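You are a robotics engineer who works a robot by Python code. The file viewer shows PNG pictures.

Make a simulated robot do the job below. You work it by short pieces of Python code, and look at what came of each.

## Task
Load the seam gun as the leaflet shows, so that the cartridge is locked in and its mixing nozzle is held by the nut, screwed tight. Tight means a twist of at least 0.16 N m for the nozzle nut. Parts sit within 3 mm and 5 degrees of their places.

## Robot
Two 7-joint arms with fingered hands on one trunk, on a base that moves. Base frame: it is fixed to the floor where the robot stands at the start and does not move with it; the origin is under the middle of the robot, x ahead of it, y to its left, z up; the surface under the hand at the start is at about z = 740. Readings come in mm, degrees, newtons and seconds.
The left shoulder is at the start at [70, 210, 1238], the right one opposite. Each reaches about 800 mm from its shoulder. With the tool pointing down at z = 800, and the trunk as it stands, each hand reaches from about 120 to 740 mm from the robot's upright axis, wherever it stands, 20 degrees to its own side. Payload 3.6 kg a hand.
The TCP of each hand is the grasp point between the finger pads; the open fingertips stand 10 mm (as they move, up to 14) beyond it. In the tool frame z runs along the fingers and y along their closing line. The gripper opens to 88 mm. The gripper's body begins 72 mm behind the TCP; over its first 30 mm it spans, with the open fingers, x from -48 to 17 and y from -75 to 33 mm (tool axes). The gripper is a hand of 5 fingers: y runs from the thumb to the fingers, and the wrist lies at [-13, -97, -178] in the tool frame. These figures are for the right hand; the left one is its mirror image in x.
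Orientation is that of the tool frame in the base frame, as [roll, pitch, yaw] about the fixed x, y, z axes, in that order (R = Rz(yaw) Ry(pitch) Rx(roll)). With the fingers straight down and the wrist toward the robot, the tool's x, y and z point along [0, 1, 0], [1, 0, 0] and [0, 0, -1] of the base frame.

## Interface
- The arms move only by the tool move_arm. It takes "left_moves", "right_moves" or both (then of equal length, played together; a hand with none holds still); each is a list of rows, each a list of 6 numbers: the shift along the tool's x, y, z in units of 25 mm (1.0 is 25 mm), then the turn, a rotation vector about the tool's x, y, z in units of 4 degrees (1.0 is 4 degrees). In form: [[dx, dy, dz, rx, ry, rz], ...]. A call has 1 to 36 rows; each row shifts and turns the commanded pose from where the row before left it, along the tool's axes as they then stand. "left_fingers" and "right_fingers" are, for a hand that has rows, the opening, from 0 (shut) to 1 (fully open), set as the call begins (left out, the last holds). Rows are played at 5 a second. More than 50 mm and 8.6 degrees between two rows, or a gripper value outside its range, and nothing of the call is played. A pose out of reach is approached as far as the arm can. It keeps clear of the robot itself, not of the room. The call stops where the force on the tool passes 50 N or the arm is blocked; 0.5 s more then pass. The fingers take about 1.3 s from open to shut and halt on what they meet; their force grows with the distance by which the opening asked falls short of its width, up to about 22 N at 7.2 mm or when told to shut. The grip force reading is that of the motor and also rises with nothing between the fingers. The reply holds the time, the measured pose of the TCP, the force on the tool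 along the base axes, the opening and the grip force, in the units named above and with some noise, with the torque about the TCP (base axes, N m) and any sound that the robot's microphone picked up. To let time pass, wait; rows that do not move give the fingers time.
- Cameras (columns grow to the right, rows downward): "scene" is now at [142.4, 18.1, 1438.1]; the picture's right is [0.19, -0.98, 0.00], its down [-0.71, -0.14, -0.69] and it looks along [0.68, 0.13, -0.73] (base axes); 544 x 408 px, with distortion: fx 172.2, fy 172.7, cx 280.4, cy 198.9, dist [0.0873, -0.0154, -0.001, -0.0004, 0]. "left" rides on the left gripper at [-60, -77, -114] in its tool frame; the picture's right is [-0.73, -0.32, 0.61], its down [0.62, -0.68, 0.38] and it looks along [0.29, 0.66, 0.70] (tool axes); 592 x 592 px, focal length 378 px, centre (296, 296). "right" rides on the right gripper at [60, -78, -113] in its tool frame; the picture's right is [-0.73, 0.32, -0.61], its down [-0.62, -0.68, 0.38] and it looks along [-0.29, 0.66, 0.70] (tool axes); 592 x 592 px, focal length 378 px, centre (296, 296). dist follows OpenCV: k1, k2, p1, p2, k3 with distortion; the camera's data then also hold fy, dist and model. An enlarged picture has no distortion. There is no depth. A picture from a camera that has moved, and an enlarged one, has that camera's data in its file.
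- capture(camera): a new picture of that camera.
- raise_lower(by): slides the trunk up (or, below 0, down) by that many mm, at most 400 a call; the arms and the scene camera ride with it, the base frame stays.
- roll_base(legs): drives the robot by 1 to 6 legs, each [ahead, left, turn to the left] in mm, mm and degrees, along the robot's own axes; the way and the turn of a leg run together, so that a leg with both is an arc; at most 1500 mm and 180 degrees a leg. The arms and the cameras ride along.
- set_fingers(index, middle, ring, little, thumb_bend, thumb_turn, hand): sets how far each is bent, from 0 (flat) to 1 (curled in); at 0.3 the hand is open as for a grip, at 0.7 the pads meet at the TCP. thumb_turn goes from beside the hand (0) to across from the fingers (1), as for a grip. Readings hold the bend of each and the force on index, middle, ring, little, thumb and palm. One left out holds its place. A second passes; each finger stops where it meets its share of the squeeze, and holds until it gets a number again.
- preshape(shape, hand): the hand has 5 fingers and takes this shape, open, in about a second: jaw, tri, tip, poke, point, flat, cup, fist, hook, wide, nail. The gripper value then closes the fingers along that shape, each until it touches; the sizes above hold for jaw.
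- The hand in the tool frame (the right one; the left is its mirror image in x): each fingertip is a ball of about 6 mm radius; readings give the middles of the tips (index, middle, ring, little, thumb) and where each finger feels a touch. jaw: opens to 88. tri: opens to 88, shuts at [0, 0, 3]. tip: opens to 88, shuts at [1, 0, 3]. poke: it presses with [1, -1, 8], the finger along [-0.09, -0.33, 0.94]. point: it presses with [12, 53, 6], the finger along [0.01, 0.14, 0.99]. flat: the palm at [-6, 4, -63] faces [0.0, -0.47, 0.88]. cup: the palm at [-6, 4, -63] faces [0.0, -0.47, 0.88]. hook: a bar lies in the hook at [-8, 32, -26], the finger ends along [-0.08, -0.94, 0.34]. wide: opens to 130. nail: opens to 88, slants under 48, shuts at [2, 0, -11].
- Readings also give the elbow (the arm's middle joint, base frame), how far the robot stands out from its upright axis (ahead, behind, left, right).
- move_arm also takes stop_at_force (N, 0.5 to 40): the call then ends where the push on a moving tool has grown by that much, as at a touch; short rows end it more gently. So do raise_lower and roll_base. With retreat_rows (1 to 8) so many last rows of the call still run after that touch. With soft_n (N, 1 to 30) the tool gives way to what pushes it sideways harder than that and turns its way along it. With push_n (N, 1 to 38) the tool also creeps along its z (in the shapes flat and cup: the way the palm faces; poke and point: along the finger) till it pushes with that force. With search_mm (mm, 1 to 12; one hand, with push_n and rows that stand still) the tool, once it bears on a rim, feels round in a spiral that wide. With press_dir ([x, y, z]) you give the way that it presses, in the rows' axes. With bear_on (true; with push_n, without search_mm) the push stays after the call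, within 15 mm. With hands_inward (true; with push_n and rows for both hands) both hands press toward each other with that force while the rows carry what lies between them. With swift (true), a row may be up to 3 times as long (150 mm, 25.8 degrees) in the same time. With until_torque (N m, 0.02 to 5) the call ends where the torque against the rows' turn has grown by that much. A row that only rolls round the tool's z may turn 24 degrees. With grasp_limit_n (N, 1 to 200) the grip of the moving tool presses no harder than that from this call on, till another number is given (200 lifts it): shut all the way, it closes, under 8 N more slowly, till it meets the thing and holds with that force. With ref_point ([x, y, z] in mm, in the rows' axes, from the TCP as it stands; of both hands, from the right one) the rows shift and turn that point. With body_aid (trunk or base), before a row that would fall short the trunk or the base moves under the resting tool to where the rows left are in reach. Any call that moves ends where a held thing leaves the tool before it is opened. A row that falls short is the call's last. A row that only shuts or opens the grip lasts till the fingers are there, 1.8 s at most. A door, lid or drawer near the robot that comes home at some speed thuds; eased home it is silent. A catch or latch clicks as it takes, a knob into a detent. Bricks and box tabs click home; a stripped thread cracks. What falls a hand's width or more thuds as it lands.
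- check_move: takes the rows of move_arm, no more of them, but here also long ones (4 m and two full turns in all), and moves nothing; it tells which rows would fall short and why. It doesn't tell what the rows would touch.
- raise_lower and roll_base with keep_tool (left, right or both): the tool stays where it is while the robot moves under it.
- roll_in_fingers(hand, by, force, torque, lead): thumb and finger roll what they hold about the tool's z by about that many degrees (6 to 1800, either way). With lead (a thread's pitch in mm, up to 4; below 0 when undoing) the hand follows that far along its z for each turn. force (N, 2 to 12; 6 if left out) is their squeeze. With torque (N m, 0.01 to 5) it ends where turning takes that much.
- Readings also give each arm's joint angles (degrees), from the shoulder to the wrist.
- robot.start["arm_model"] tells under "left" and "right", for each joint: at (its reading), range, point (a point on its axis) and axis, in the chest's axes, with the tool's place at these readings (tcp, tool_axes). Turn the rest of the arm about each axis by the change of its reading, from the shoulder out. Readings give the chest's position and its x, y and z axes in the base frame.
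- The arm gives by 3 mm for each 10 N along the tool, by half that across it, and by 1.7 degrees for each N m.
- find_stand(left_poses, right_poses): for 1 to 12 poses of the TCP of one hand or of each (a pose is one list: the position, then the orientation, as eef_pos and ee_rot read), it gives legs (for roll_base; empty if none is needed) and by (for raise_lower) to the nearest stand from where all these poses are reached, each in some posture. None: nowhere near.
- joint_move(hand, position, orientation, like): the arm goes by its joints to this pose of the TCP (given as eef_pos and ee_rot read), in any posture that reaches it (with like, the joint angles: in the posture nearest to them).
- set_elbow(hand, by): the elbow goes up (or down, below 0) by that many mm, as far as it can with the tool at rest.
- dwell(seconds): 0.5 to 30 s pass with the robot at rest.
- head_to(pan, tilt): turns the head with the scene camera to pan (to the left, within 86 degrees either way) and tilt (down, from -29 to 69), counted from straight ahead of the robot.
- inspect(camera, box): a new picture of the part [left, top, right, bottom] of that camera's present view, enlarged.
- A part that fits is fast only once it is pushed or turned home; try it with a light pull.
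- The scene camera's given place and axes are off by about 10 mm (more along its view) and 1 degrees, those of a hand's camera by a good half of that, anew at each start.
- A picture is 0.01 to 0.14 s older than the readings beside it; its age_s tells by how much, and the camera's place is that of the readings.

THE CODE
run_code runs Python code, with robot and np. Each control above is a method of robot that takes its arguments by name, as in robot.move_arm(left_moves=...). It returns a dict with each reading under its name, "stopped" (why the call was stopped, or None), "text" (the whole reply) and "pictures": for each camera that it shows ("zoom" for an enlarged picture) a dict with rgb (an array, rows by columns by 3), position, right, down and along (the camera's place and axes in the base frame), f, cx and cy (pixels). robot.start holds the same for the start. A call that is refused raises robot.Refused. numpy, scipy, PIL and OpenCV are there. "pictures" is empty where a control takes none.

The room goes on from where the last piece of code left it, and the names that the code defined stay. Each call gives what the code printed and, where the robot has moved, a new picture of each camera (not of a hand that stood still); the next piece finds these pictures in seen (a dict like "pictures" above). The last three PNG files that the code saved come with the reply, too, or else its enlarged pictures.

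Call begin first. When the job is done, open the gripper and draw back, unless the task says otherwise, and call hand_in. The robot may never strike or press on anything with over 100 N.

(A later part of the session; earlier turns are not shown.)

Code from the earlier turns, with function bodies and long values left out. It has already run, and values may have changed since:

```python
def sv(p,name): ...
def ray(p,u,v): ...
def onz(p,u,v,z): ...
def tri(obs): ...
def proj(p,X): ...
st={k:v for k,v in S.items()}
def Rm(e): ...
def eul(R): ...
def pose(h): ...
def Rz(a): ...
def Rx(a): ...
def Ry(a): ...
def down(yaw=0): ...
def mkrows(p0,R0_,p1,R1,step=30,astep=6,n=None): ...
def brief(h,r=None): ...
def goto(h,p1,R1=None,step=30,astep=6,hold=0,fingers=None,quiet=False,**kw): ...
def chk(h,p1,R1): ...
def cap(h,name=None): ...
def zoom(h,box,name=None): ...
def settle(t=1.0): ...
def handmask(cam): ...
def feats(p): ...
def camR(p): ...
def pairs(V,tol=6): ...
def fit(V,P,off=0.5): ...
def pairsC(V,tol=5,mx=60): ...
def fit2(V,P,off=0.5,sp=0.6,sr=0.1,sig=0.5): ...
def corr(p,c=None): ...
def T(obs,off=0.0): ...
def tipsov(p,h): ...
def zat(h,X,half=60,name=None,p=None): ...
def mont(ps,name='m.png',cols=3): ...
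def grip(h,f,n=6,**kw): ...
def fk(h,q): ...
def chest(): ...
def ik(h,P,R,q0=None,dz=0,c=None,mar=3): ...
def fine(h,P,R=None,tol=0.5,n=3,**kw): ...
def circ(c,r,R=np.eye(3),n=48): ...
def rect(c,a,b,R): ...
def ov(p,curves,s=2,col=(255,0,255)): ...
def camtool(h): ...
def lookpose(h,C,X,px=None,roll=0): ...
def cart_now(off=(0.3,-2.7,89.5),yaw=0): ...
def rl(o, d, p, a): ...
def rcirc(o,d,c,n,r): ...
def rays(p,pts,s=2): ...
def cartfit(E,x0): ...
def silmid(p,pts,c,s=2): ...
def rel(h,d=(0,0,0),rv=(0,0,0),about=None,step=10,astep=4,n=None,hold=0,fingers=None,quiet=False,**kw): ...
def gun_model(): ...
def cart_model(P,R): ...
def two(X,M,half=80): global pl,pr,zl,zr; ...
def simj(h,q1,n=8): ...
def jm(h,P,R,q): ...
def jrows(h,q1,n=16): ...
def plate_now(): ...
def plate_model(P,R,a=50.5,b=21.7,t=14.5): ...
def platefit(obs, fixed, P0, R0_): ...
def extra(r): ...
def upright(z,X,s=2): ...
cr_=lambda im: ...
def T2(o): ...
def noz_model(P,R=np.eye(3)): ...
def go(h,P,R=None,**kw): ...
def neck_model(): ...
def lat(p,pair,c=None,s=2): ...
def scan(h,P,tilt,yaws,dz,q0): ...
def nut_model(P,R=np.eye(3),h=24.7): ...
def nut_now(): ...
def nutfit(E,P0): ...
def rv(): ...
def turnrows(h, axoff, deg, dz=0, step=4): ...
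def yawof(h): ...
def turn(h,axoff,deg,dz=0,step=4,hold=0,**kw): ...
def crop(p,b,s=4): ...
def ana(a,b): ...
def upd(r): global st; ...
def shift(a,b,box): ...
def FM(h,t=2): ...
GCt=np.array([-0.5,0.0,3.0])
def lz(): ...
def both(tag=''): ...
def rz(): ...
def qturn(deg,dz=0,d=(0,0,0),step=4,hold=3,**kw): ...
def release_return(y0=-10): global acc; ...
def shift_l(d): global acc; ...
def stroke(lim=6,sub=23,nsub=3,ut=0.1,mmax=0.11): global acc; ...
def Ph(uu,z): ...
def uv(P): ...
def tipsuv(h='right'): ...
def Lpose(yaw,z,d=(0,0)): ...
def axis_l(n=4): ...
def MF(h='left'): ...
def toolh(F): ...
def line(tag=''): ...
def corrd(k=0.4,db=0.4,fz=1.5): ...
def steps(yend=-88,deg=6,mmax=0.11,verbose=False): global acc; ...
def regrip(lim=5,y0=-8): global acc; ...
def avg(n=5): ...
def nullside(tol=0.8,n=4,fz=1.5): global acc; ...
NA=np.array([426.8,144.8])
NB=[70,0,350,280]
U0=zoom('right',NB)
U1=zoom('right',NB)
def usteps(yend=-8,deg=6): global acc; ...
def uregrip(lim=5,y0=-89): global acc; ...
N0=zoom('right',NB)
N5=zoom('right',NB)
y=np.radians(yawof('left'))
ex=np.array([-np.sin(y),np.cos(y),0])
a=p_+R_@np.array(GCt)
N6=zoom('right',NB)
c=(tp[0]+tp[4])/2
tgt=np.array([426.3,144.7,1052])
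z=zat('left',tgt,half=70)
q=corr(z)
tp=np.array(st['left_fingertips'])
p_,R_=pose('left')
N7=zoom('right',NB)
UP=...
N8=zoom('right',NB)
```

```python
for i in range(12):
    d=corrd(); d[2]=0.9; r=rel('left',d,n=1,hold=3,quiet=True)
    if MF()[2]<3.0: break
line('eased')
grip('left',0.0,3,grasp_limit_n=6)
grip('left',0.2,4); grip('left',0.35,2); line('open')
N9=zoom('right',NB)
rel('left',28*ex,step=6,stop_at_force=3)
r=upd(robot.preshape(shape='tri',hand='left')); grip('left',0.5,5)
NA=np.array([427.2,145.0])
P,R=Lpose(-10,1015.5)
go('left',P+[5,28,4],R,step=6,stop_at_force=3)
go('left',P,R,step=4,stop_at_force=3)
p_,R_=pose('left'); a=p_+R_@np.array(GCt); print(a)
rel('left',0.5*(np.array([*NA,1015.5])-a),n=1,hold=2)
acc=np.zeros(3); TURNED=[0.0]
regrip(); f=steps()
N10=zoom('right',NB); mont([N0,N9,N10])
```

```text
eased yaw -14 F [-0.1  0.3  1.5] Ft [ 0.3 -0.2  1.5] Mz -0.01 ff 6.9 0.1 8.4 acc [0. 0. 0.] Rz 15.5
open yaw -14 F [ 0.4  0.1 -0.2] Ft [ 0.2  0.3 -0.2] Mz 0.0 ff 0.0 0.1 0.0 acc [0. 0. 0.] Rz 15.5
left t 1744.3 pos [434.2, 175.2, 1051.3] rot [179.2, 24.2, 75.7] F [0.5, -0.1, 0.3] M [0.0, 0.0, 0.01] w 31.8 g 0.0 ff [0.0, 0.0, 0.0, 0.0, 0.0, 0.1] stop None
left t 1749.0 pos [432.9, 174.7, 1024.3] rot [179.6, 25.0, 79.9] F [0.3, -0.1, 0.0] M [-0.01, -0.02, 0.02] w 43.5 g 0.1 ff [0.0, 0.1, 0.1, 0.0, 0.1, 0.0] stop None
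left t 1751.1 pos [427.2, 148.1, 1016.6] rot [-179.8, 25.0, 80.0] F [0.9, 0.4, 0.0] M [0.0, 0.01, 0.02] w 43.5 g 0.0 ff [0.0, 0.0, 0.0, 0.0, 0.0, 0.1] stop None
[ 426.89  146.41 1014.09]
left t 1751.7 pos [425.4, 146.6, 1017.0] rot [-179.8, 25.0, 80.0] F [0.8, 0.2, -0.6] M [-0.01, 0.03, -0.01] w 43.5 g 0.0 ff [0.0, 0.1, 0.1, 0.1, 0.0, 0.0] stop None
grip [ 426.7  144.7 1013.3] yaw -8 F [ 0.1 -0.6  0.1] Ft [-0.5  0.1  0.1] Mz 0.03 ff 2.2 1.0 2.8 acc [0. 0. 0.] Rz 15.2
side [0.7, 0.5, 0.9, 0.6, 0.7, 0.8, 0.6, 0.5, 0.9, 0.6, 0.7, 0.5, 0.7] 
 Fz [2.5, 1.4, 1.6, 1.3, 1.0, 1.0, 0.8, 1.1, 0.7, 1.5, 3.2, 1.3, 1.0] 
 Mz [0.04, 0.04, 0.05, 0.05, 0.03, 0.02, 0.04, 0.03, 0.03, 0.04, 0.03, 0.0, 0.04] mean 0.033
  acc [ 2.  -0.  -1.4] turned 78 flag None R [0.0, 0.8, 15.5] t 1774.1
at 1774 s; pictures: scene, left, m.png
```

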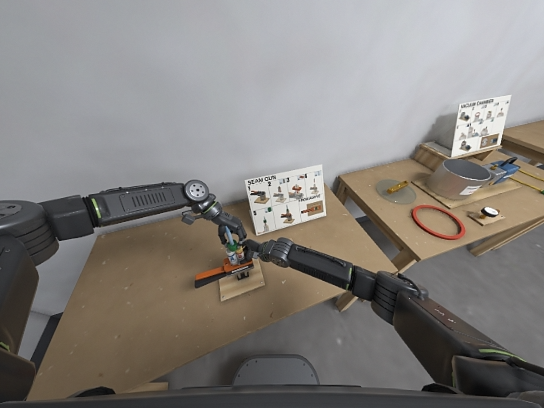

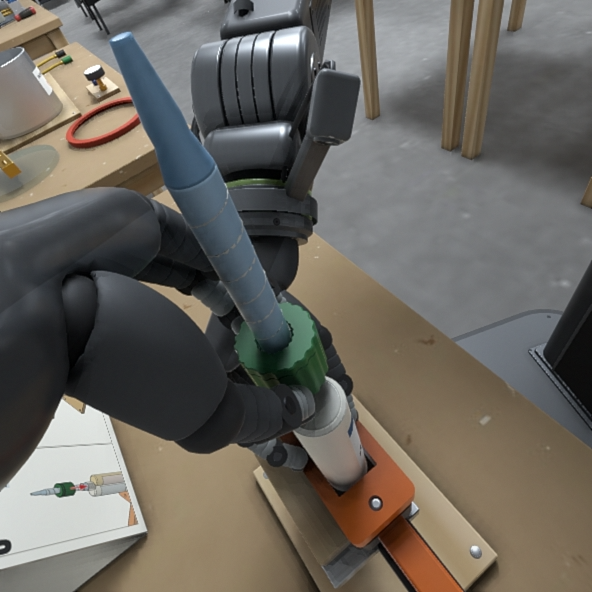

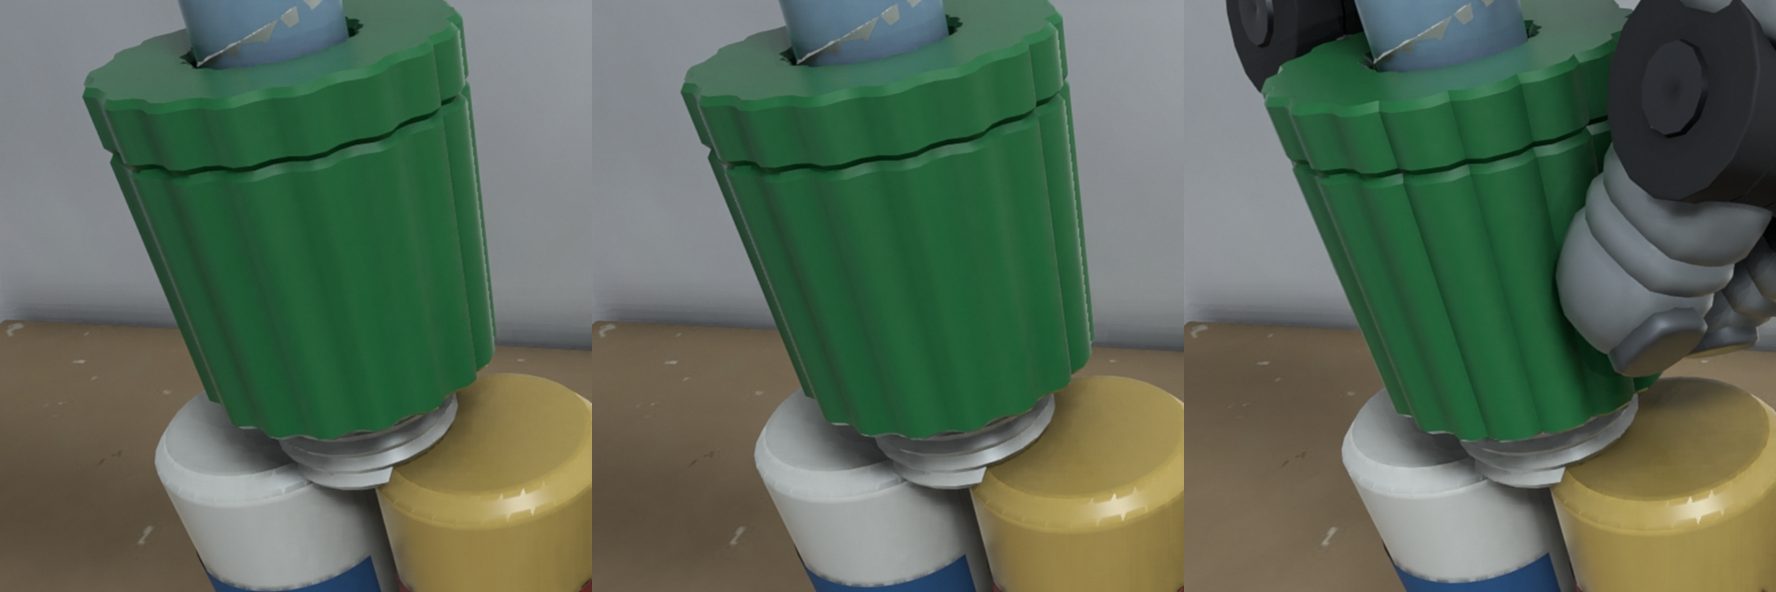

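```python
for k in range(6):
    regrip(); f=steps(mmax=0.11)
    if f: break
N11=zoom('right',NB); mont([N0,N11,U1])
```

```text
grip [ 426.   144.2 1014.4] yaw -8 F [ 0.2 -0.2  0.3] Ft [-0.2  0.2  0.3] Mz 0.04 ff 2.3 1.6 3.8 acc [0. 0. 0.] Rz 15.5
side [0.7, 0.9, 0.8, 0.4, 0.3, 0.2, 0.7, 0.0, 0.7, 0.5, 0.1, 0.3, 0.4] 
 Fz [2.0, 1.0, 1.2, 0.5, 1.6, 1.7, 1.0, 0.3, 0.4, 1.6, 1.0, 1.9, 1.4] 
 Mz [0.01, 0.0, 0.01, 0.03, 0.03, 0.06, 0.06, 0.01, 0.02, 0.06, 0.02, 0.01, 0.06] mean 0.034
  acc [ 0.   0.8 -2.3] turned 156 flag None R [0.1, 0.3, 14.6] t 1799.2
grip [ 427.3  144.3 1013.4] yaw -8 F [ 0.5 -0.1  0.1] Ft [-0.   0.5  0.1] Mz 0.02 ff 2.9 2.4 5.0 acc [0. 0. 0.] Rz 16.1
side [0.7, 0.4, 0.5, 0.4, 0.6, 0.3, 0.6, 0.8, 0.7, 0.4, 0.9, 0.7, 0.6, 1.0] 
 Fz [2.0, 1.1, 1.2, 1.9, 0.9, 1.0, 0.7, 0.9, 1.3, 1.9, 1.4, 0.9, 0.8, 2.8] 
 Mz [0.01, 0.04, 0.01, 0.03, 0.05, 0.07, 0.07, 0.0, 0.02, 0.01, 0.04, -0.01, 0.01, 0.04] mean 0.028
  acc [ 1.2 -0.1 -1.7] turned 240 flag None R [0.3, 0.5, 15.9] t 1825.0
grip [ 425.7  144.5 1012.6] yaw -8 F [-0.  -0.2  0. ] Ft [-0.2  0.   0. ] Mz 0.0 ff 2.2 2.3 4.2 acc [0. 0. 0.] Rz 15.5
side [0.1, 0.5, 0.2, 0.6, 0.7, 0.4, 0.7, 0.5, 0.4, 1.1, 0.6, 0.6, 0.8] 
 Fz [0.8, 0.8, 1.3, 1.0, 0.8, 2.2, 1.2, 1.1, 1.6, 1.3, 1.0, 1.5, 1.2] 
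 Mz [0.03, 0.05, 0.02, 0.03, 0.04, 0.04, 0.05, 0.05, 0.03, 0.03, 0.06, 0.01, 0.03] mean 0.035
  acc [-0.6  0.6 -1.7] turned 317 flag None R [-0.1, -0.7, 15.2] t 1849.6
grip [ 427.   143.1 1010.8] yaw -8 F [-0.2  0.3 -0.1] Ft [ 0.2 -0.2 -0.1] Mz 0.02 ff 1.9 3.0 4.7 acc [0. 0. 0.] Rz 16.0
side [0.3, 0.7, 1.1, 0.7, 0.3, 1.0, 0.6, 0.8, 0.2, 0.3, 0.8, 0.7, 1.1, 0.4] 
 Fz [0.3, 3.1, 1.0, 0.8, 1.4, 1.3, 0.8, 1.6, 0.8, 1.0, 2.4, 1.3, 1.8, 1.1] 
 Mz [0.07, 0.03, 0.03, 0.04, 0.03, 0.0, 0.02, 0.04, 0.01, 0.01, 0.06, 0.04, 0.04, 0.01] mean 0.027
  acc [-0.9  1.  -1.7] turned 401 flag None R [0.6, -0.1, 15.8] t 1875.8
grip [ 426.4  143.2 1012.5] yaw -8 F [-0.4 -0.4 -0. ] Ft [-0.4 -0.4 -0. ] Mz 0.01 ff 2.1 2.3 4.3 acc [0. 0. 0.] Rz 15.0
side [1.0, 1.1, 0.6, 0.3, 0.5, 0.8, 0.6, 0.4, 0.5, 0.7, 0.6, 0.7, 0.7, 1.1] 
 Fz [3.0, 1.8, 1.2, 0.4, 1.3, 1.6, 0.7, 1.6, 0.7, 1.8, 1.4, 1.0, 0.5, 1.1] 
 Mz [0.02, 0.04, 0.03, 0.01, -0.01, 0.03, 0.01, 0.06, 0.05, -0.02, 0.03, 0.05, 0.05, 0.03] mean 0.027
  acc [-1.5  1.9 -1.9] turned 485 flag None R [-0.1, -0.3, 17.1] t 1901.3
grip [ 425.8  142.  1011.8] yaw -8 F [0.4 0.6 0.3] Ft [0.7 0.3 0.3] Mz 0.01 ff 1.6 2.8 4.1 acc [0. 0. 0.] Rz 15.9
side [0.9, 0.3, 0.7, 0.5, 0.7, 0.6, 0.4, 0.6, 0.8, 0.9, 0.5, 0.5, 0.2] 
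 Fz [0.8, 0.7, 0.6, 0.6, 1.4, 1.1, 1.4, 1.3, 1.1, 1.3, 1.5, 0.8, 1.5] 
 Mz [0.03, 0.07, 0.01, 0.02, 0.0, 0.03, 0.03, 0.04, 0.05, 0.04, 0.03, 0.03, 0.02] mean 0.027
  acc [ 0.7  0.8 -2.3] turned 564 flag None R [-0.7, 0.5, 16.5] t 1926.7
at 1927 s; pictures: scene, left, m.png
```

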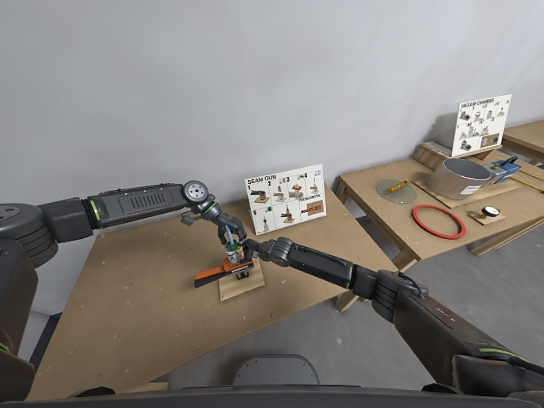

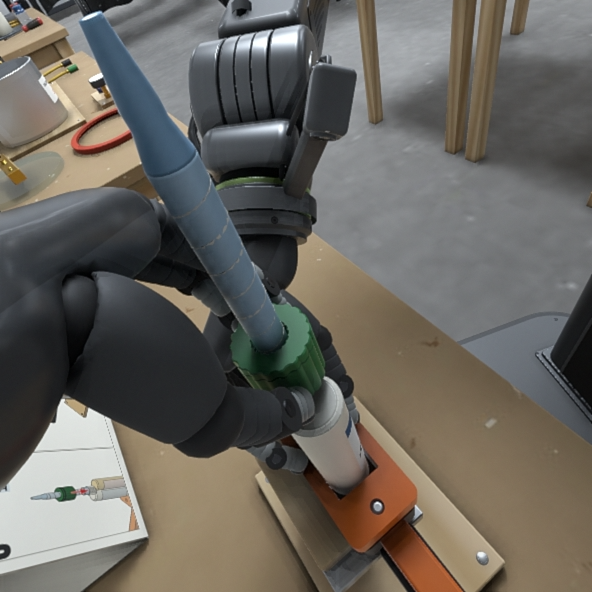

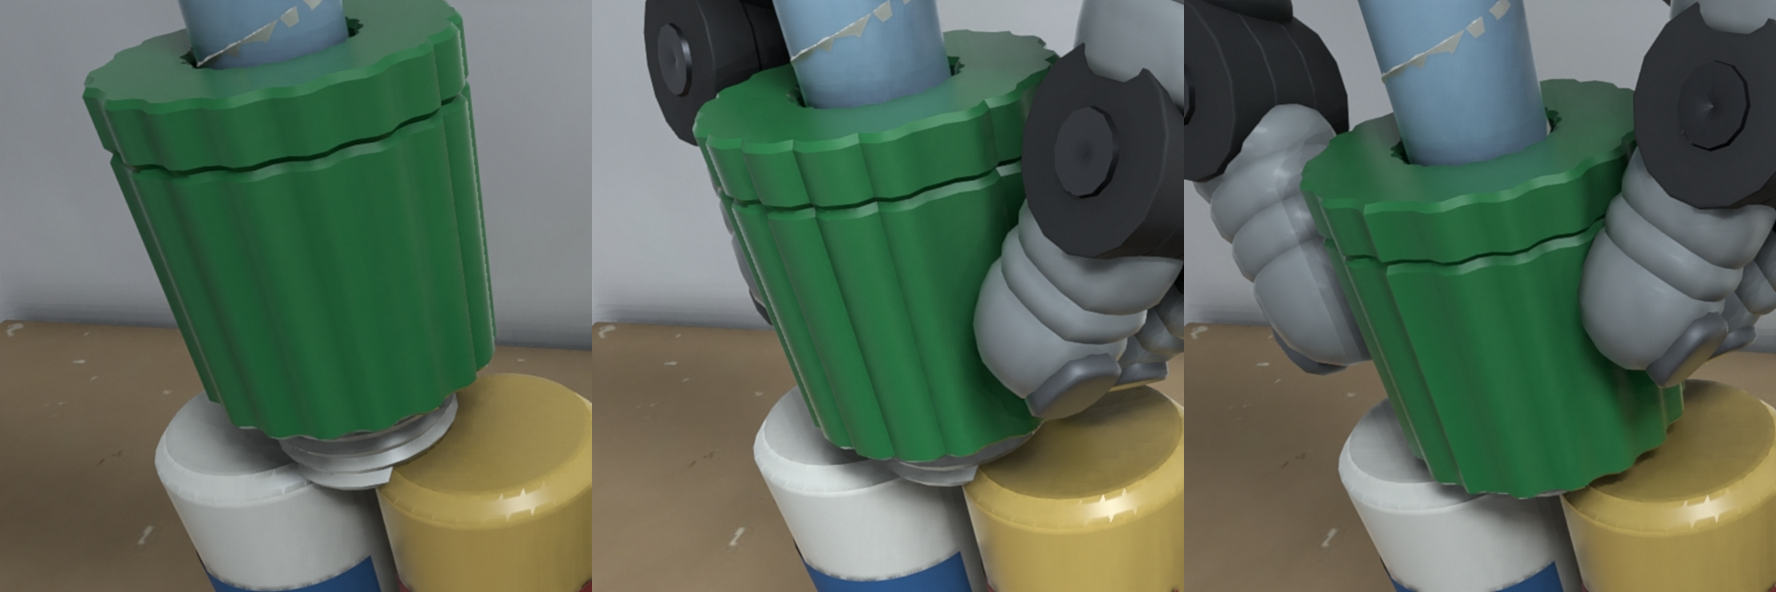

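```python
acc=acc+np.array([-1.0,-2.0,-2.0])
for k in range(6):
    regrip(); f=steps(mmax=0.11)
    if f: break
N12=zoom('right',NB); mont([N11,N12,U1])
```

```text
grip [ 427.8  144.5 1013.2] yaw -8 F [-0.6 -0.6  0.2] Ft [-0.6 -0.5  0.2] Mz -0.01 ff 2.3 2.4 4.8 acc [0. 0. 0.] Rz 15.9
side [0.5, 1.2, 0.8, 0.7, 0.2, 0.5, 0.3, 0.6, 0.3, 0.3, 0.9, 0.3, 0.6, 0.2] 
 Fz [0.6, 0.8, 1.2, 1.4, 0.9, 0.6, 0.9, 0.8, 0.7, 0.9, 0.5, 1.5, 2.4, 1.3] 
 Mz [0.02, 0.01, 0.04, 0.07, -0.01, 0.04, 0.05, 0.03, 0.04, 0.05, 0.0, 0.04, 0.01, 0.05] mean 0.034
  acc [ 0.2 -0.5 -2.9] turned 647 flag None R [0.9, 1.1, 16.8] t 1953.0
grip [ 427.8  143.1 1012.9] yaw -8 F [ 0.  -0.6  0. ] Ft [-0.6  0.1  0. ] Mz 0.0 ff 2.0 2.2 3.9 acc [0. 0. 0.] Rz 15.6
side [0.9, 0.2, 0.4, 0.7, 0.5, 0.6, 0.8, 0.1, 0.4, 0.6, 0.5, 0.1, 0.9, 0.8] 
 Fz [2.3, 1.1, 1.2, 1.0, 0.6, 3.1, 2.2, 1.2, 1.0, 1.1, 0.8, 1.4, 1.5, 2.0] 
 Mz [0.04, 0.04, 0.04, 0.04, 0.03, 0.02, 0.0, 0.04, 0.03, 0.01, 0.08, 0.03, -0.01, 0.02] mean 0.028
  acc [-1.2  0.1 -1.6] turned 731 flag None R [0.6, 0.6, 15.4] t 1979.1
grip [ 427.   145.5 1011.8] yaw -8 F [ 0.6 -0.3  0. ] Ft [-0.2  0.6  0. ] Mz 0.03 ff 2.1 3.2 5.1 acc [0. 0. 0.] Rz 15.6
side [1.0, 0.7, 1.0, 1.3, 0.4, 0.5, 0.7, 0.2, 0.5, 0.8, 0.6, 0.4, 0.5] 
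 Fz [0.9, 2.9, 1.8, 1.3, 0.5, 0.7, 2.8, 1.0, 1.0, 2.1, 0.7, 0.6, 1.5] 
 Mz [0.03, 0.01, 0.03, 0.01, -0.02, 0.04, 0.0, 0.03, 0.03, 0.02, 0.03, 0.02, 0.06] mean 0.023
  acc [-1.1 -0.7 -1.7] turned 809 flag None R [0.7, 0.8, 15.5] t 2003.6
grip [ 428.   143.4 1011.4] yaw -8 F [-0.1  0.   0.1] Ft [ 0.  -0.1  0.1] Mz 0.0 ff 1.7 1.5 3.2 acc [0. 0. 0.] Rz 15.6
side [0.4, 0.7, 0.3, 0.4, 1.0, 0.2, 0.1, 0.5, 0.1, 0.6, 0.7, 0.5, 0.6, 0.8] 
 Fz [0.4, 0.8, 0.8, 1.6, 1.3, 1.0, 1.0, 0.8, 0.6, 0.8, 3.1, 1.3, 1.1, 0.9] 
 Mz [0.03, -0.01, 0.07, 0.06, 0.02, 0.02, 0.0, 0.01, 0.04, 0.03, 0.01, 0.05, 0.02, 0.02] mean 0.029
  acc [-0.6 -0.2 -2.7] turned 893 flag None R [-0.4, 0.7, 15.6] t 2029.3
grip [ 427.8  144.6 1011.5] yaw -8 F [-0.8 -0.3  0.5] Ft [-0.4 -0.7  0.5] Mz -0.01 ff 2.5 2.4 5.4 acc [0. 0. 0.] Rz 15.8
side [0.8, 0.8, 0.6, 0.6, 0.3, 0.7, 0.6, 1.0, 0.7, 0.6, 0.5, 0.2, 1.0] 
 Fz [2.3, 1.5, 0.7, 1.0, 0.6, 1.1, 1.4, 1.2, 1.2, 1.0, 1.3, 0.8, 0.6] 
 Mz [0.02, 0.02, 0.01, 0.02, 0.04, 0.02, 0.0, 0.08, 0.02, 0.01, 0.05, 0.02, 0.03] mean 0.027
  acc [-1.9 -0.  -1.8] turned 971 flag None R [0.9, -0.3, 15.6] t 2054.7
grip [ 428.   144.4 1011.5] yaw -8 F [-0.4 -0.2  0.4] Ft [-0.3 -0.4  0.4] Mz -0.05 ff 2.2 2.2 4.6 acc [0. 0. 0.] Rz 15.5
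side [0.9, 0.8, 0.4, 0.5, 0.3, 0.3, 0.5, 0.0, 0.3, 0.8, 0.7, 0.4, 0.9, 0.8] 
 Fz [2.2, 1.3, 1.2, 0.8, 3.0, 1.8, 1.4, 1.3, 1.1, 1.0, 1.0, 1.8, 1.1, 1.7] 
 Mz [0.05, 0.03, 0.05, 0.01, 0.02, 0.04, -0.02, 0.01, 0.04, 0.02, 0.04, 0.01, 0.04, 0.03] mean 0.024
  acc [-1.2  0.2 -0.9] turned 1054 flag None R [-0.3, 1.5, 16.4] t 2080.7
at 2081 s; pictures: scene, left, m.png
```

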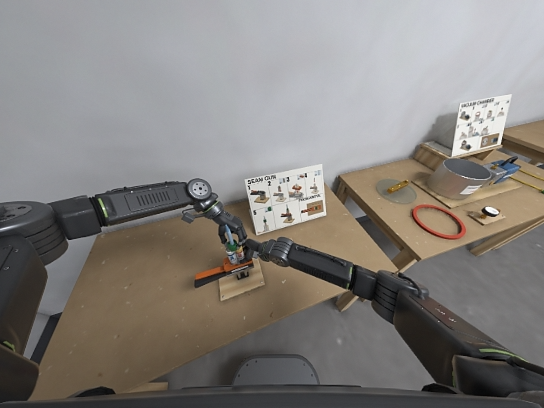

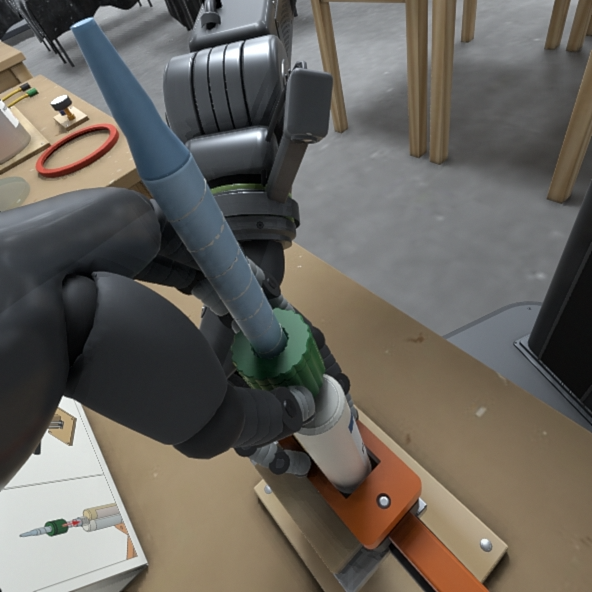

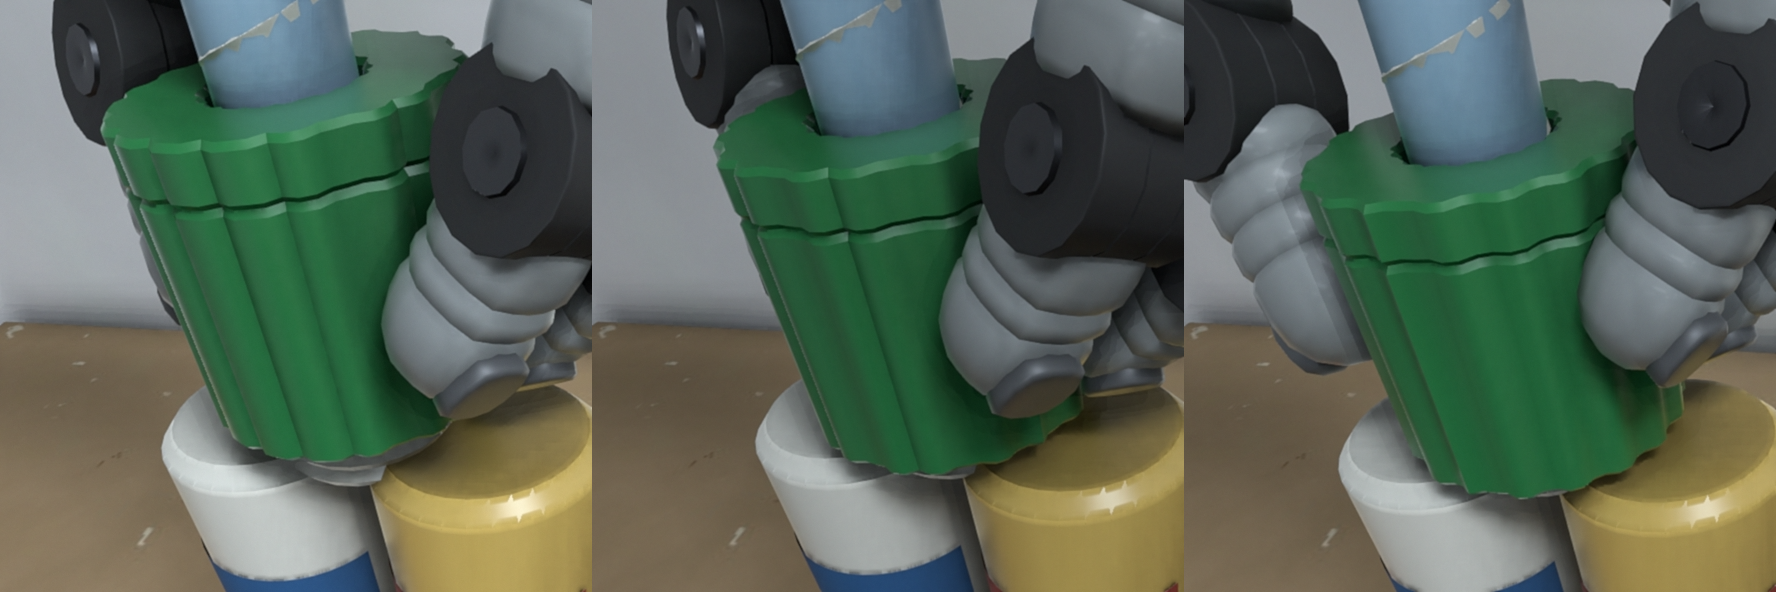

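```python
seated=False
for k in range(2):
    regrip(); 
    for lim in (8,11): grip('left',0.0,3,grasp_limit_n=lim); nullside(0.9)
    y0=yawof('left'); ms=[]
    while yawof('left')>-84:
        nullside(1.4)
        d=corrd(); r=qturn(-4,-0.02,d,step=2,hold=3); acc=acc+d
        m=st['left_moment'][2]; 
        if m>0.06:
            F_,M_=avg(3); m=M_[2]
        ms.append(round(float(m),2))
        if 'heard' in r['text'] or np.linalg.norm(MF()[:2])>2.3: raise RuntimeError('look')
        if m>0.085: seated=True;break
    TURNED.append(y0-yawof('left')); print(ms); line('turned %d'%sum(TURNED))
    if seated: break
N13=zoom('right',NB); mont([N12,N13,U0])
```

```text
grip [ 427.5  144.2 1009.6] yaw -8 F [-1.2 -0.3 -0.6] Ft [-0.5 -1.2 -0.6] Mz -0.03 ff 2.1 2.3 5.6 acc [0. 0. 0.] Rz 14.9
[0.01, 0.01, 0.02, 0.01, 0.01, 0.03, 0.04, 0.0, 0.05, 0.01, 0.0, 0.04, 0.04, 0.0, 0.03, 0.05, 0.03, 0.11]
turned 1126 yaw -80 F [-0.6  0.3  1.7] Ft [-0.5 -0.4  1.7] Mz 0.11 ff 4.7 5.8 10.9 acc [-2.7  0.8 -1.6] Rz 15.7
at 2115 s; pictures: scene, left, m.png
```

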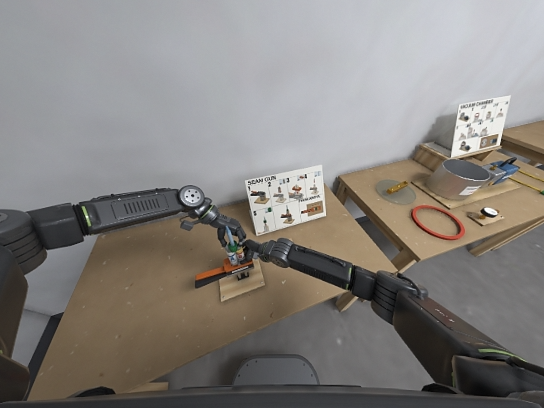

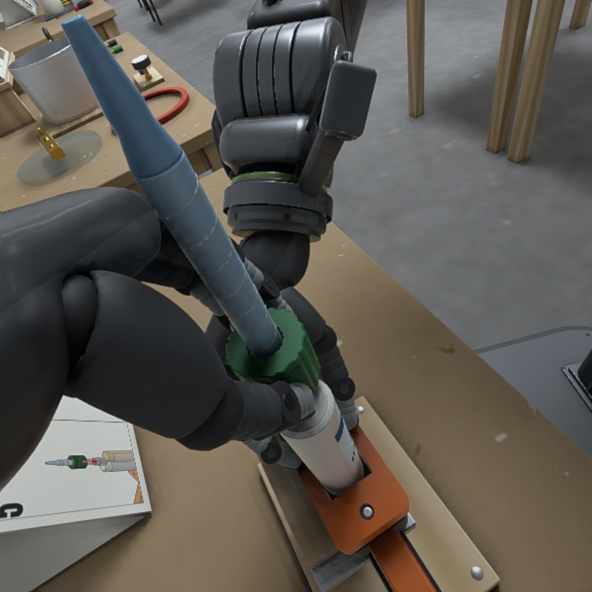

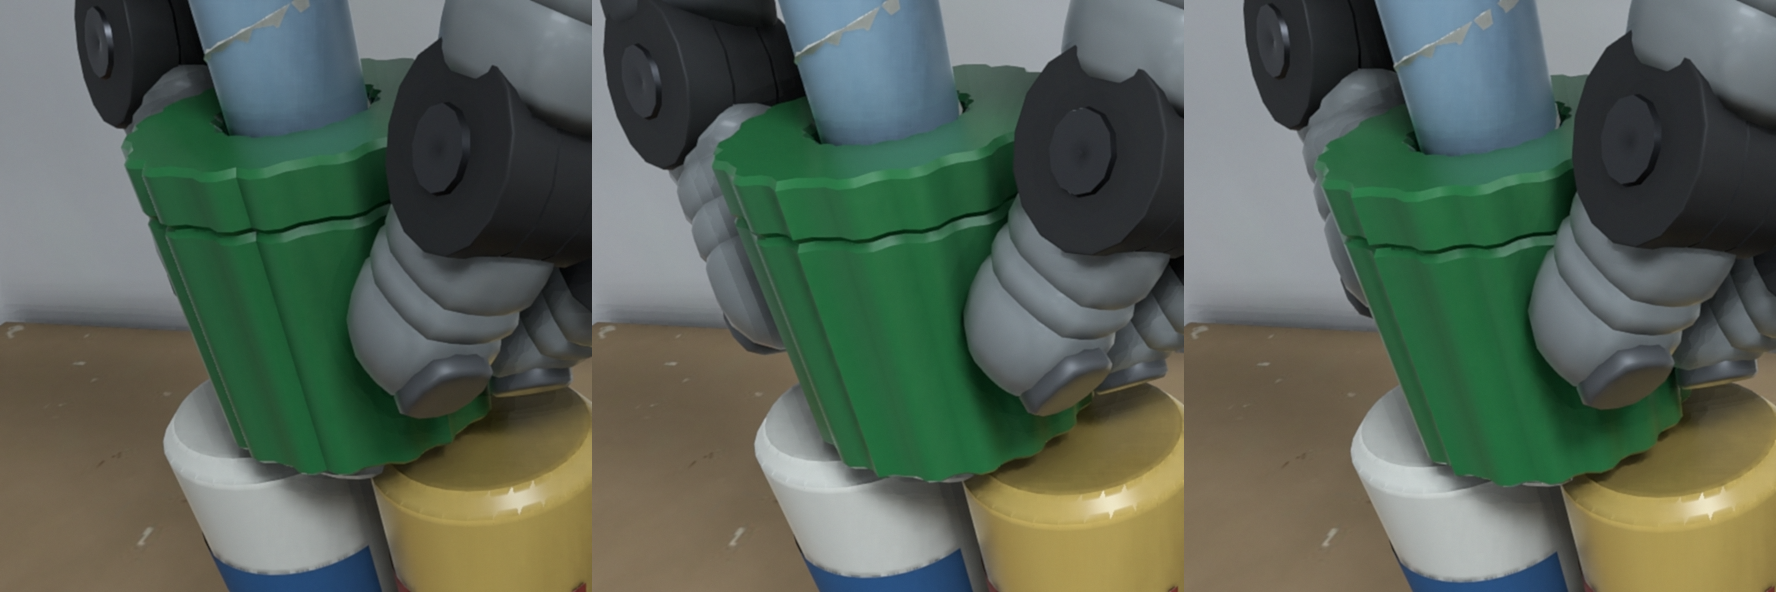

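```python
grip('left',0.0,3,grasp_limit_n=5)
acc=acc+np.array([0.8,0,-1.0])
regrip()
for lim in (9,13,18): grip('left',0.0,4,grasp_limit_n=lim); nullside(0.9); line('lim%d'%lim)
F_,M0_=avg(8); print('zero',M0_.round(3))
TZ=[zoom('right',NB)]
for i in range(20):
    deg=2.5 if i<2 else 1.5
    d=corrd(); r=qturn(-deg,0,d,step=deg/2,hold=3); acc=acc+d; nullside(1.3)
    F_,M_=avg(4)
    if M_[2]>0.2: M_=(M_*4+avg(8)[1]*8)/12
    line('Mz avg %.3f'%M_[2])
    if 'heard' in r['text'] or M_[2]>0.238 or np.linalg.norm(F_[:2])>2: break
TZ.append(zoom('right',NB)); mont(TZ+[U0])
```

```text
grip [ 427.3  142.9 1011.4] yaw -8 F [-0.2 -0.  -0.1] Ft [-0.1 -0.2 -0.1] Mz -0.01 ff 2.1 2.6 4.8 acc [0. 0. 0.] Rz 15.3
lim9 yaw -8 F [-0.1 -0.7  2.2] Ft [-0.7 -0.   2.2] Mz -0.01 ff 4.4 4.1 8.8 acc [ 0.   0.  -0.8] Rz 16.1
lim13 yaw -8 F [-0.3 -0.8  1.5] Ft [-0.8 -0.2  1.5] Mz -0.01 ff 6.3 5.6 12.4 acc [ 0.   0.  -0.8] Rz 15.3
lim18 yaw -8 F [-0.6 -0.4  1.5] Ft [-0.4 -0.5  1.5] Mz 0.02 ff 7.7 8.2 16.3 acc [ 0.   0.  -0.8] Rz 16.0
zero [0.02 0.01 0.02]
Mz avg 0.062 yaw -10 F [-0.4 -0.2  0.8] Ft [-0.2 -0.4  0.8] Mz 0.06 ff 9.3 10.1 17.1 acc [-0.1  0.2 -0.6] Rz 14.9
Mz avg 0.113 yaw -13 F [ 0.4 -0.1  0.9] Ft [0.  0.4 0.9] Mz 0.15 ff 9.2 9.1 16.7 acc [-0.2  0.1 -0.8] Rz 16.1
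Mz avg 0.140 yaw -14 F [-0.6 -0.4  0.8] Ft [-0.5 -0.5  0.8] Mz 0.17 ff 9.1 9.9 17.8 acc [-0.2  0.1 -1. ] Rz 15.9
Mz avg 0.152 yaw -16 F [ 0.7 -0.2  1.6] Ft [-0.   0.7  1.6] Mz 0.13 ff 9.0 9.9 16.5 acc [-0.5 -0.1 -1.2] Rz 16.6
Mz avg 0.163 yaw -17 F [-0.5 -0.3  1.7] Ft [-0.4 -0.4  1.7] Mz 0.16 ff 9.2 9.6 17.9 acc [-0.2 -0.2 -1.2] Rz 14.7
Mz avg 0.150 yaw -19 F [ 0.6 -0.2  0.8] Ft [0.  0.7 0.8] Mz 0.17 ff 8.9 9.9 17.8 acc [-0.4 -0.3 -1.1] Rz 16.5
Mz avg 0.183 yaw -20 F [-0.7  0.2  0.3] Ft [-0.1 -0.7  0.3] Mz 0.17 ff 8.3 9.1 18.1 acc [-0.2 -0.3 -1.3] Rz 15.9
Mz avg 0.170 yaw -22 F [ 0.  -0.7  2.5] Ft [-0.7  0.3  2.5] Mz 0.15 ff 8.4 9.4 18.3 acc [-0.4 -0.3 -1.7] Rz 15.1
Mz avg 0.173 yaw -23 F [-0.9 -0.4  0.3] Ft [-0.7 -0.7  0.3] Mz 0.17 ff 7.7 9.5 18.6 acc [-0.4 -0.6 -1.4] Rz 15.8
Mz avg 0.180 yaw -24 F [-0.8  0.5  0.7] Ft [ 0.2 -0.9  0.7] Mz 0.2 ff 7.4 9.1 18.2 acc [-0.5 -1.2 -1.4] Rz 15.1
Mz avg 0.168 yaw -26 F [-0.7 -0.5  1. ] Ft [-0.8 -0.4  1. ] Mz 0.17 ff 8.3 9.0 18.2 acc [-0.8 -1.  -1.7] Rz 15.8
Mz avg 0.193 yaw -28 F [-0.2 -0.7  1. ] Ft [-0.8  0.1  1. ] Mz 0.19 ff 8.0 9.3 18.2 acc [-1.1 -1.2 -1.8] Rz 15.7
Mz avg 0.221 yaw -29 F [-0.7 -0.2  2.8] Ft [-0.5 -0.5  2.8] Mz 0.21 ff 8.0 10.0 18.9 acc [-1.1 -1.5 -2. ] Rz 16.1
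Mz avg 0.202 yaw -31 F [-0.5 -0.1  0.3] Ft [-0.4 -0.4  0.3] Mz 0.21 ff 7.4 9.3 17.7 acc [-1.4 -1.6 -1.6] Rz 16.7
Mz avg 0.213 yaw -32 F [-0.3 -0.5  2.7] Ft [-0.6  0.   2.7] Mz 0.18 ff 7.9 9.5 18.5 acc [-1.6 -1.6 -1.9] Rz 17.5
Mz avg 0.194 yaw -34 F [-0.4 -1.2  2.4] Ft [-1.2  0.4  2.4] Mz 0.17 ff 8.0 9.4 17.5 acc [-2.4 -2.1 -1.6] Rz 14.7
Mz avg 0.168 yaw -35 F [ 0.3 -0.5  1.2] Ft [-0.2  0.6  1.2] Mz 0.14 ff 7.0 10.2 17.1 acc [-2.5 -2.6 -1.3] Rz 16.4
Mz avg 0.135 yaw -37 F [-0.5 -1.1  1. ] Ft [-1.2  0.2  1. ] Mz 0.13 ff 7.4 11.6 17.0 acc [-2.4 -2.8 -1.4] Rz 15.8
Mz avg 0.168 yaw -38 F [-0.2 -0.4  0.8] Ft [-0.5  0.1  0.8] Mz 0.14 ff 6.6 11.6 17.8 acc [-2.6 -3.2 -1.5] Rz 15.6
Mz avg 0.200 yaw -40 F [-1.   0.6  0.7] Ft [-0.2 -1.2  0.7] Mz 0.19 ff 5.5 12.2 18.3 acc [-2.7 -3.4 -1.7] Rz 15.9
at 2218 s; pictures: scene, left, m.png
```

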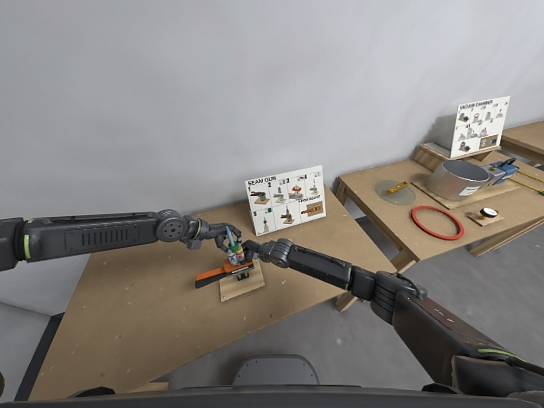

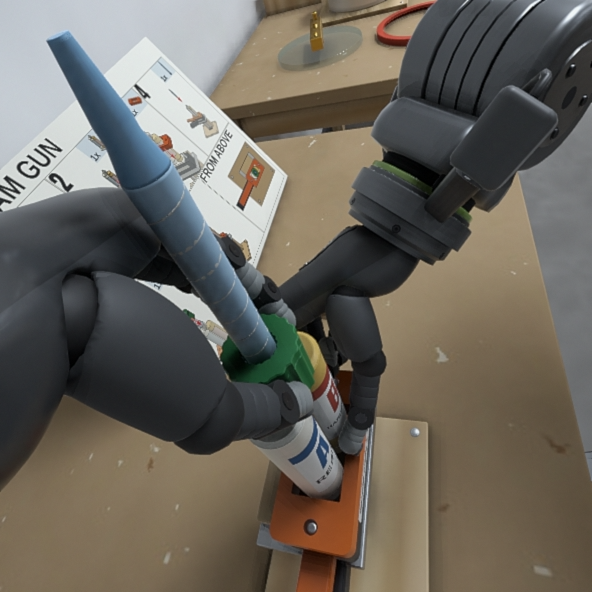

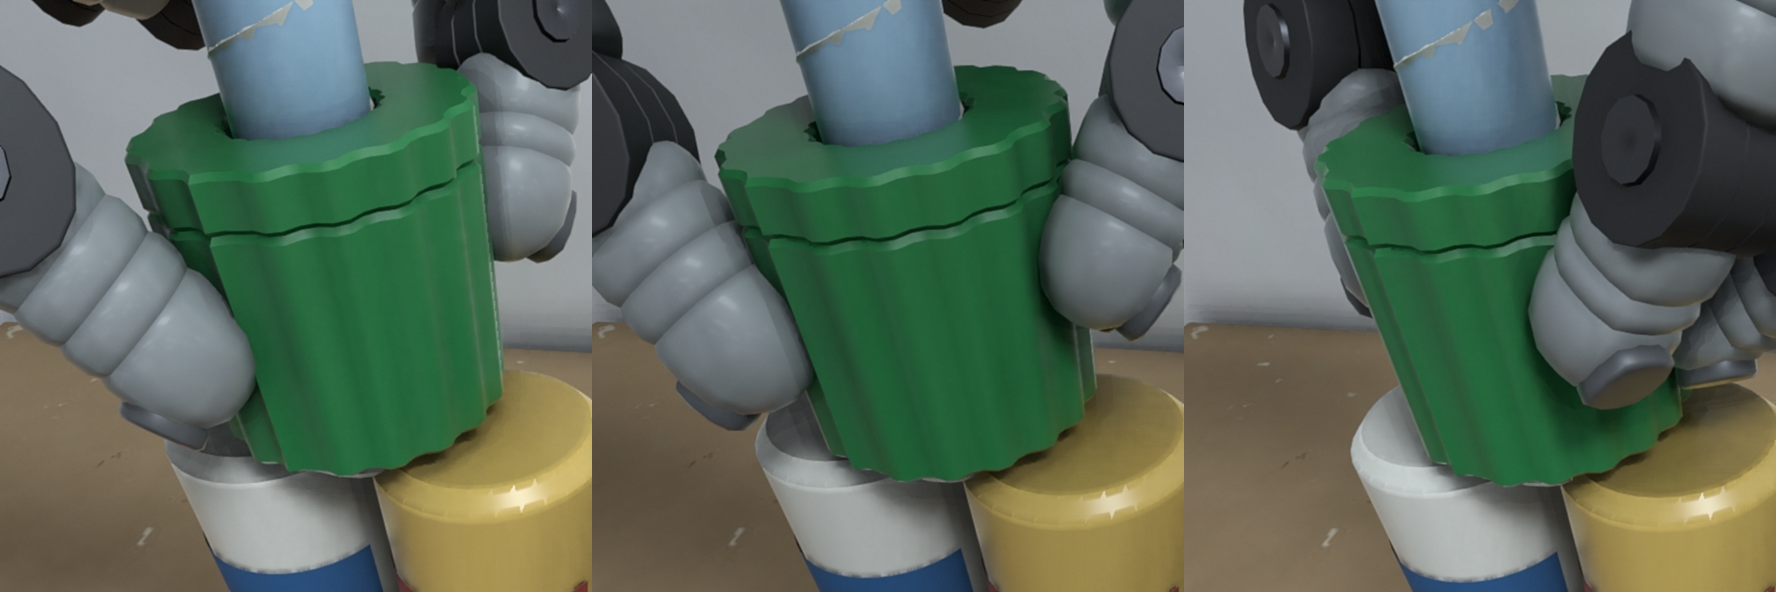

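```python
r=qturn(3,0,step=1,hold=3)
for lim in (10,5): nullside(1.0); grip('left',0.0,3,grasp_limit_n=lim)
grip('left',0.38,3); grip('left',0.5,1)
r=qturn(-8-yawof('left'),d=-acc,step=7,hold=2,stop_at_force=4); acc=np.zeros(3)
p_,R_=pose('left'); a=p_+R_@np.array(GCt); print(a)
rel('left',0.7*(np.array([426.8,144.8,1009.5])-a),n=1,hold=2)
T0=zoom('right',NB)
grip('left',0.38,2); grip('left',0.0,7,grasp_limit_n=5); grip('left',0.0,2); line('grip'); nullside(0.9)
for lim in (10,15,19,22): grip('left',0.0,4,grasp_limit_n=lim); nullside(0.9); line('lim%d'%lim)
print(st['left_touch'])
F_,M0_=avg(6); print('zero',M0_.round(3))
for i in range(10):
    deg=2.5 if i<2 else 1.5
    d=corrd(); r=qturn(-deg,0,d,step=deg/2,hold=3); acc=acc+d; nullside(1.3)
    F_,M_=avg(4)
    if M_[2]>0.21: M_=(M_*4+avg(6)[1]*6)/10
    line('Mz avg %.3f'%M_[2])
    if 'heard' in r['text'] or M_[2]>0.235 or np.linalg.norm(F_[:2])>2: break
T1=zoom('right',NB); mont([T0,T1,U0])
```

```text
[ 426.8   144.01 1010.68]
left t 2226.1 pos [427.0, 145.7, 1013.1] rot [179.0, 24.5, 81.3] F [-0.3, 1.2, -0.3] M [0.0, -0.02, -0.01] w 43.1 g 0.0 ff [0.0, 0.0, 0.0, 0.0, 0.0, 0.0] stop None
grip yaw -8 F [-0.4 -0.   0.2] Ft [-0.1 -0.4  0.2] Mz 0.01 ff 2.6 1.7 4.2 acc [0. 0. 0.] Rz 16.9
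lim10 yaw -8 F [ 0.  -0.2  0.1] Ft [-0.2  0.   0.1] Mz 0.02 ff 4.3 3.6 7.6 acc [0. 0. 0.] Rz 15.9
lim15 yaw -8 F [0.3 0.2 0.2] Ft [0.3 0.3 0.2] Mz -0.03 ff 6.3 5.0 10.9 acc [0. 0. 0.] Rz 15.9
lim19 yaw -8 F [0.1 0.3 0.2] Ft [0.3 0.  0.2] Mz -0.02 ff 7.1 5.8 12.6 acc [0. 0. 0.] Rz 16.8
lim22 yaw -8 F [0.1 0.3 0.1] Ft [0.3 0.1 0.1] Mz -0.02 ff 8.4 7.5 15.2 acc [0. 0. 0.] Rz 16.2
[[-5.7, 13.2, 3.2], [5.9, 13.8, 3.9], None, None, [-1.0, -15.1, 2.4]]
zero [ 0.   -0.02 -0.02]
Mz avg 0.068 yaw -10 F [-0.4  1.3  2.5] Ft [ 1.2 -0.7  2.5] Mz 0.1 ff 11.2 10.7 21.1 acc [ 0.   0.  -0.4] Rz 16.3
Mz avg 0.110 yaw -13 F [-0.5  0.4  0.7] Ft [ 0.3 -0.6  0.7] Mz 0.11 ff 11.3 10.8 21.2 acc [-0.2  0.5 -0.1] Rz 15.9
Mz avg 0.120 yaw -14 F [-0.1  0.8  3. ] Ft [ 0.8 -0.3  3. ] Mz 0.11 ff 11.4 11.2 20.7 acc [-0.4  0.7 -0.3] Rz 15.9
Mz avg 0.175 yaw -16 F [0.6 0.4 0.2] Ft [0.5 0.4 0.2] Mz 0.16 ff 11.9 10.9 20.3 acc [-0.4  1.   0.1] Rz 16.2
Mz avg 0.181 yaw -17 F [-0.2 -0.6  1.1] Ft [-0.7 -0.1  1.1] Mz 0.16 ff 12.4 11.2 20.9 acc [-0.2  1.2 -0.3] Rz 16.5
Mz avg 0.208 yaw -19 F [0.4 0.4 0.7] Ft [0.5 0.2 0.7] Mz 0.18 ff 12.3 12.3 21.5 acc [-0.3  1.  -0.4] Rz 16.3
Mz avg 0.228 yaw -20 F [ 1.4 -0.6  2.4] Ft [-0.   1.5  2.4] Mz 0.22 ff 13.1 12.1 21.3 acc [-0.1  1.1 -0.6] Rz 16.7
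Mz avg 0.212 yaw -22 F [-0.1  0.3 -0.4] Ft [ 0.3 -0.2 -0.4] Mz 0.21 ff 12.5 11.2 21.8 acc [ 0.4  0.9 -0.4] Rz 16.4
Mz avg 0.155 yaw -23 F [-0.2  0.2  3.2] Ft [ 0.1 -0.2  3.2] Mz 0.15 ff 11.9 11.9 21.3 acc [ 0.4  0.9 -0.9] Rz 15.8
Mz avg 0.200 yaw -25 F [0.8 0.5 0.6] Ft [0.8 0.5 0.6] Mz 0.2 ff 11.8 11.7 21.0 acc [ 0.4  0.9 -0.4] Rz 16.4
at 2278 s; pictures: scene, left, m.png
```

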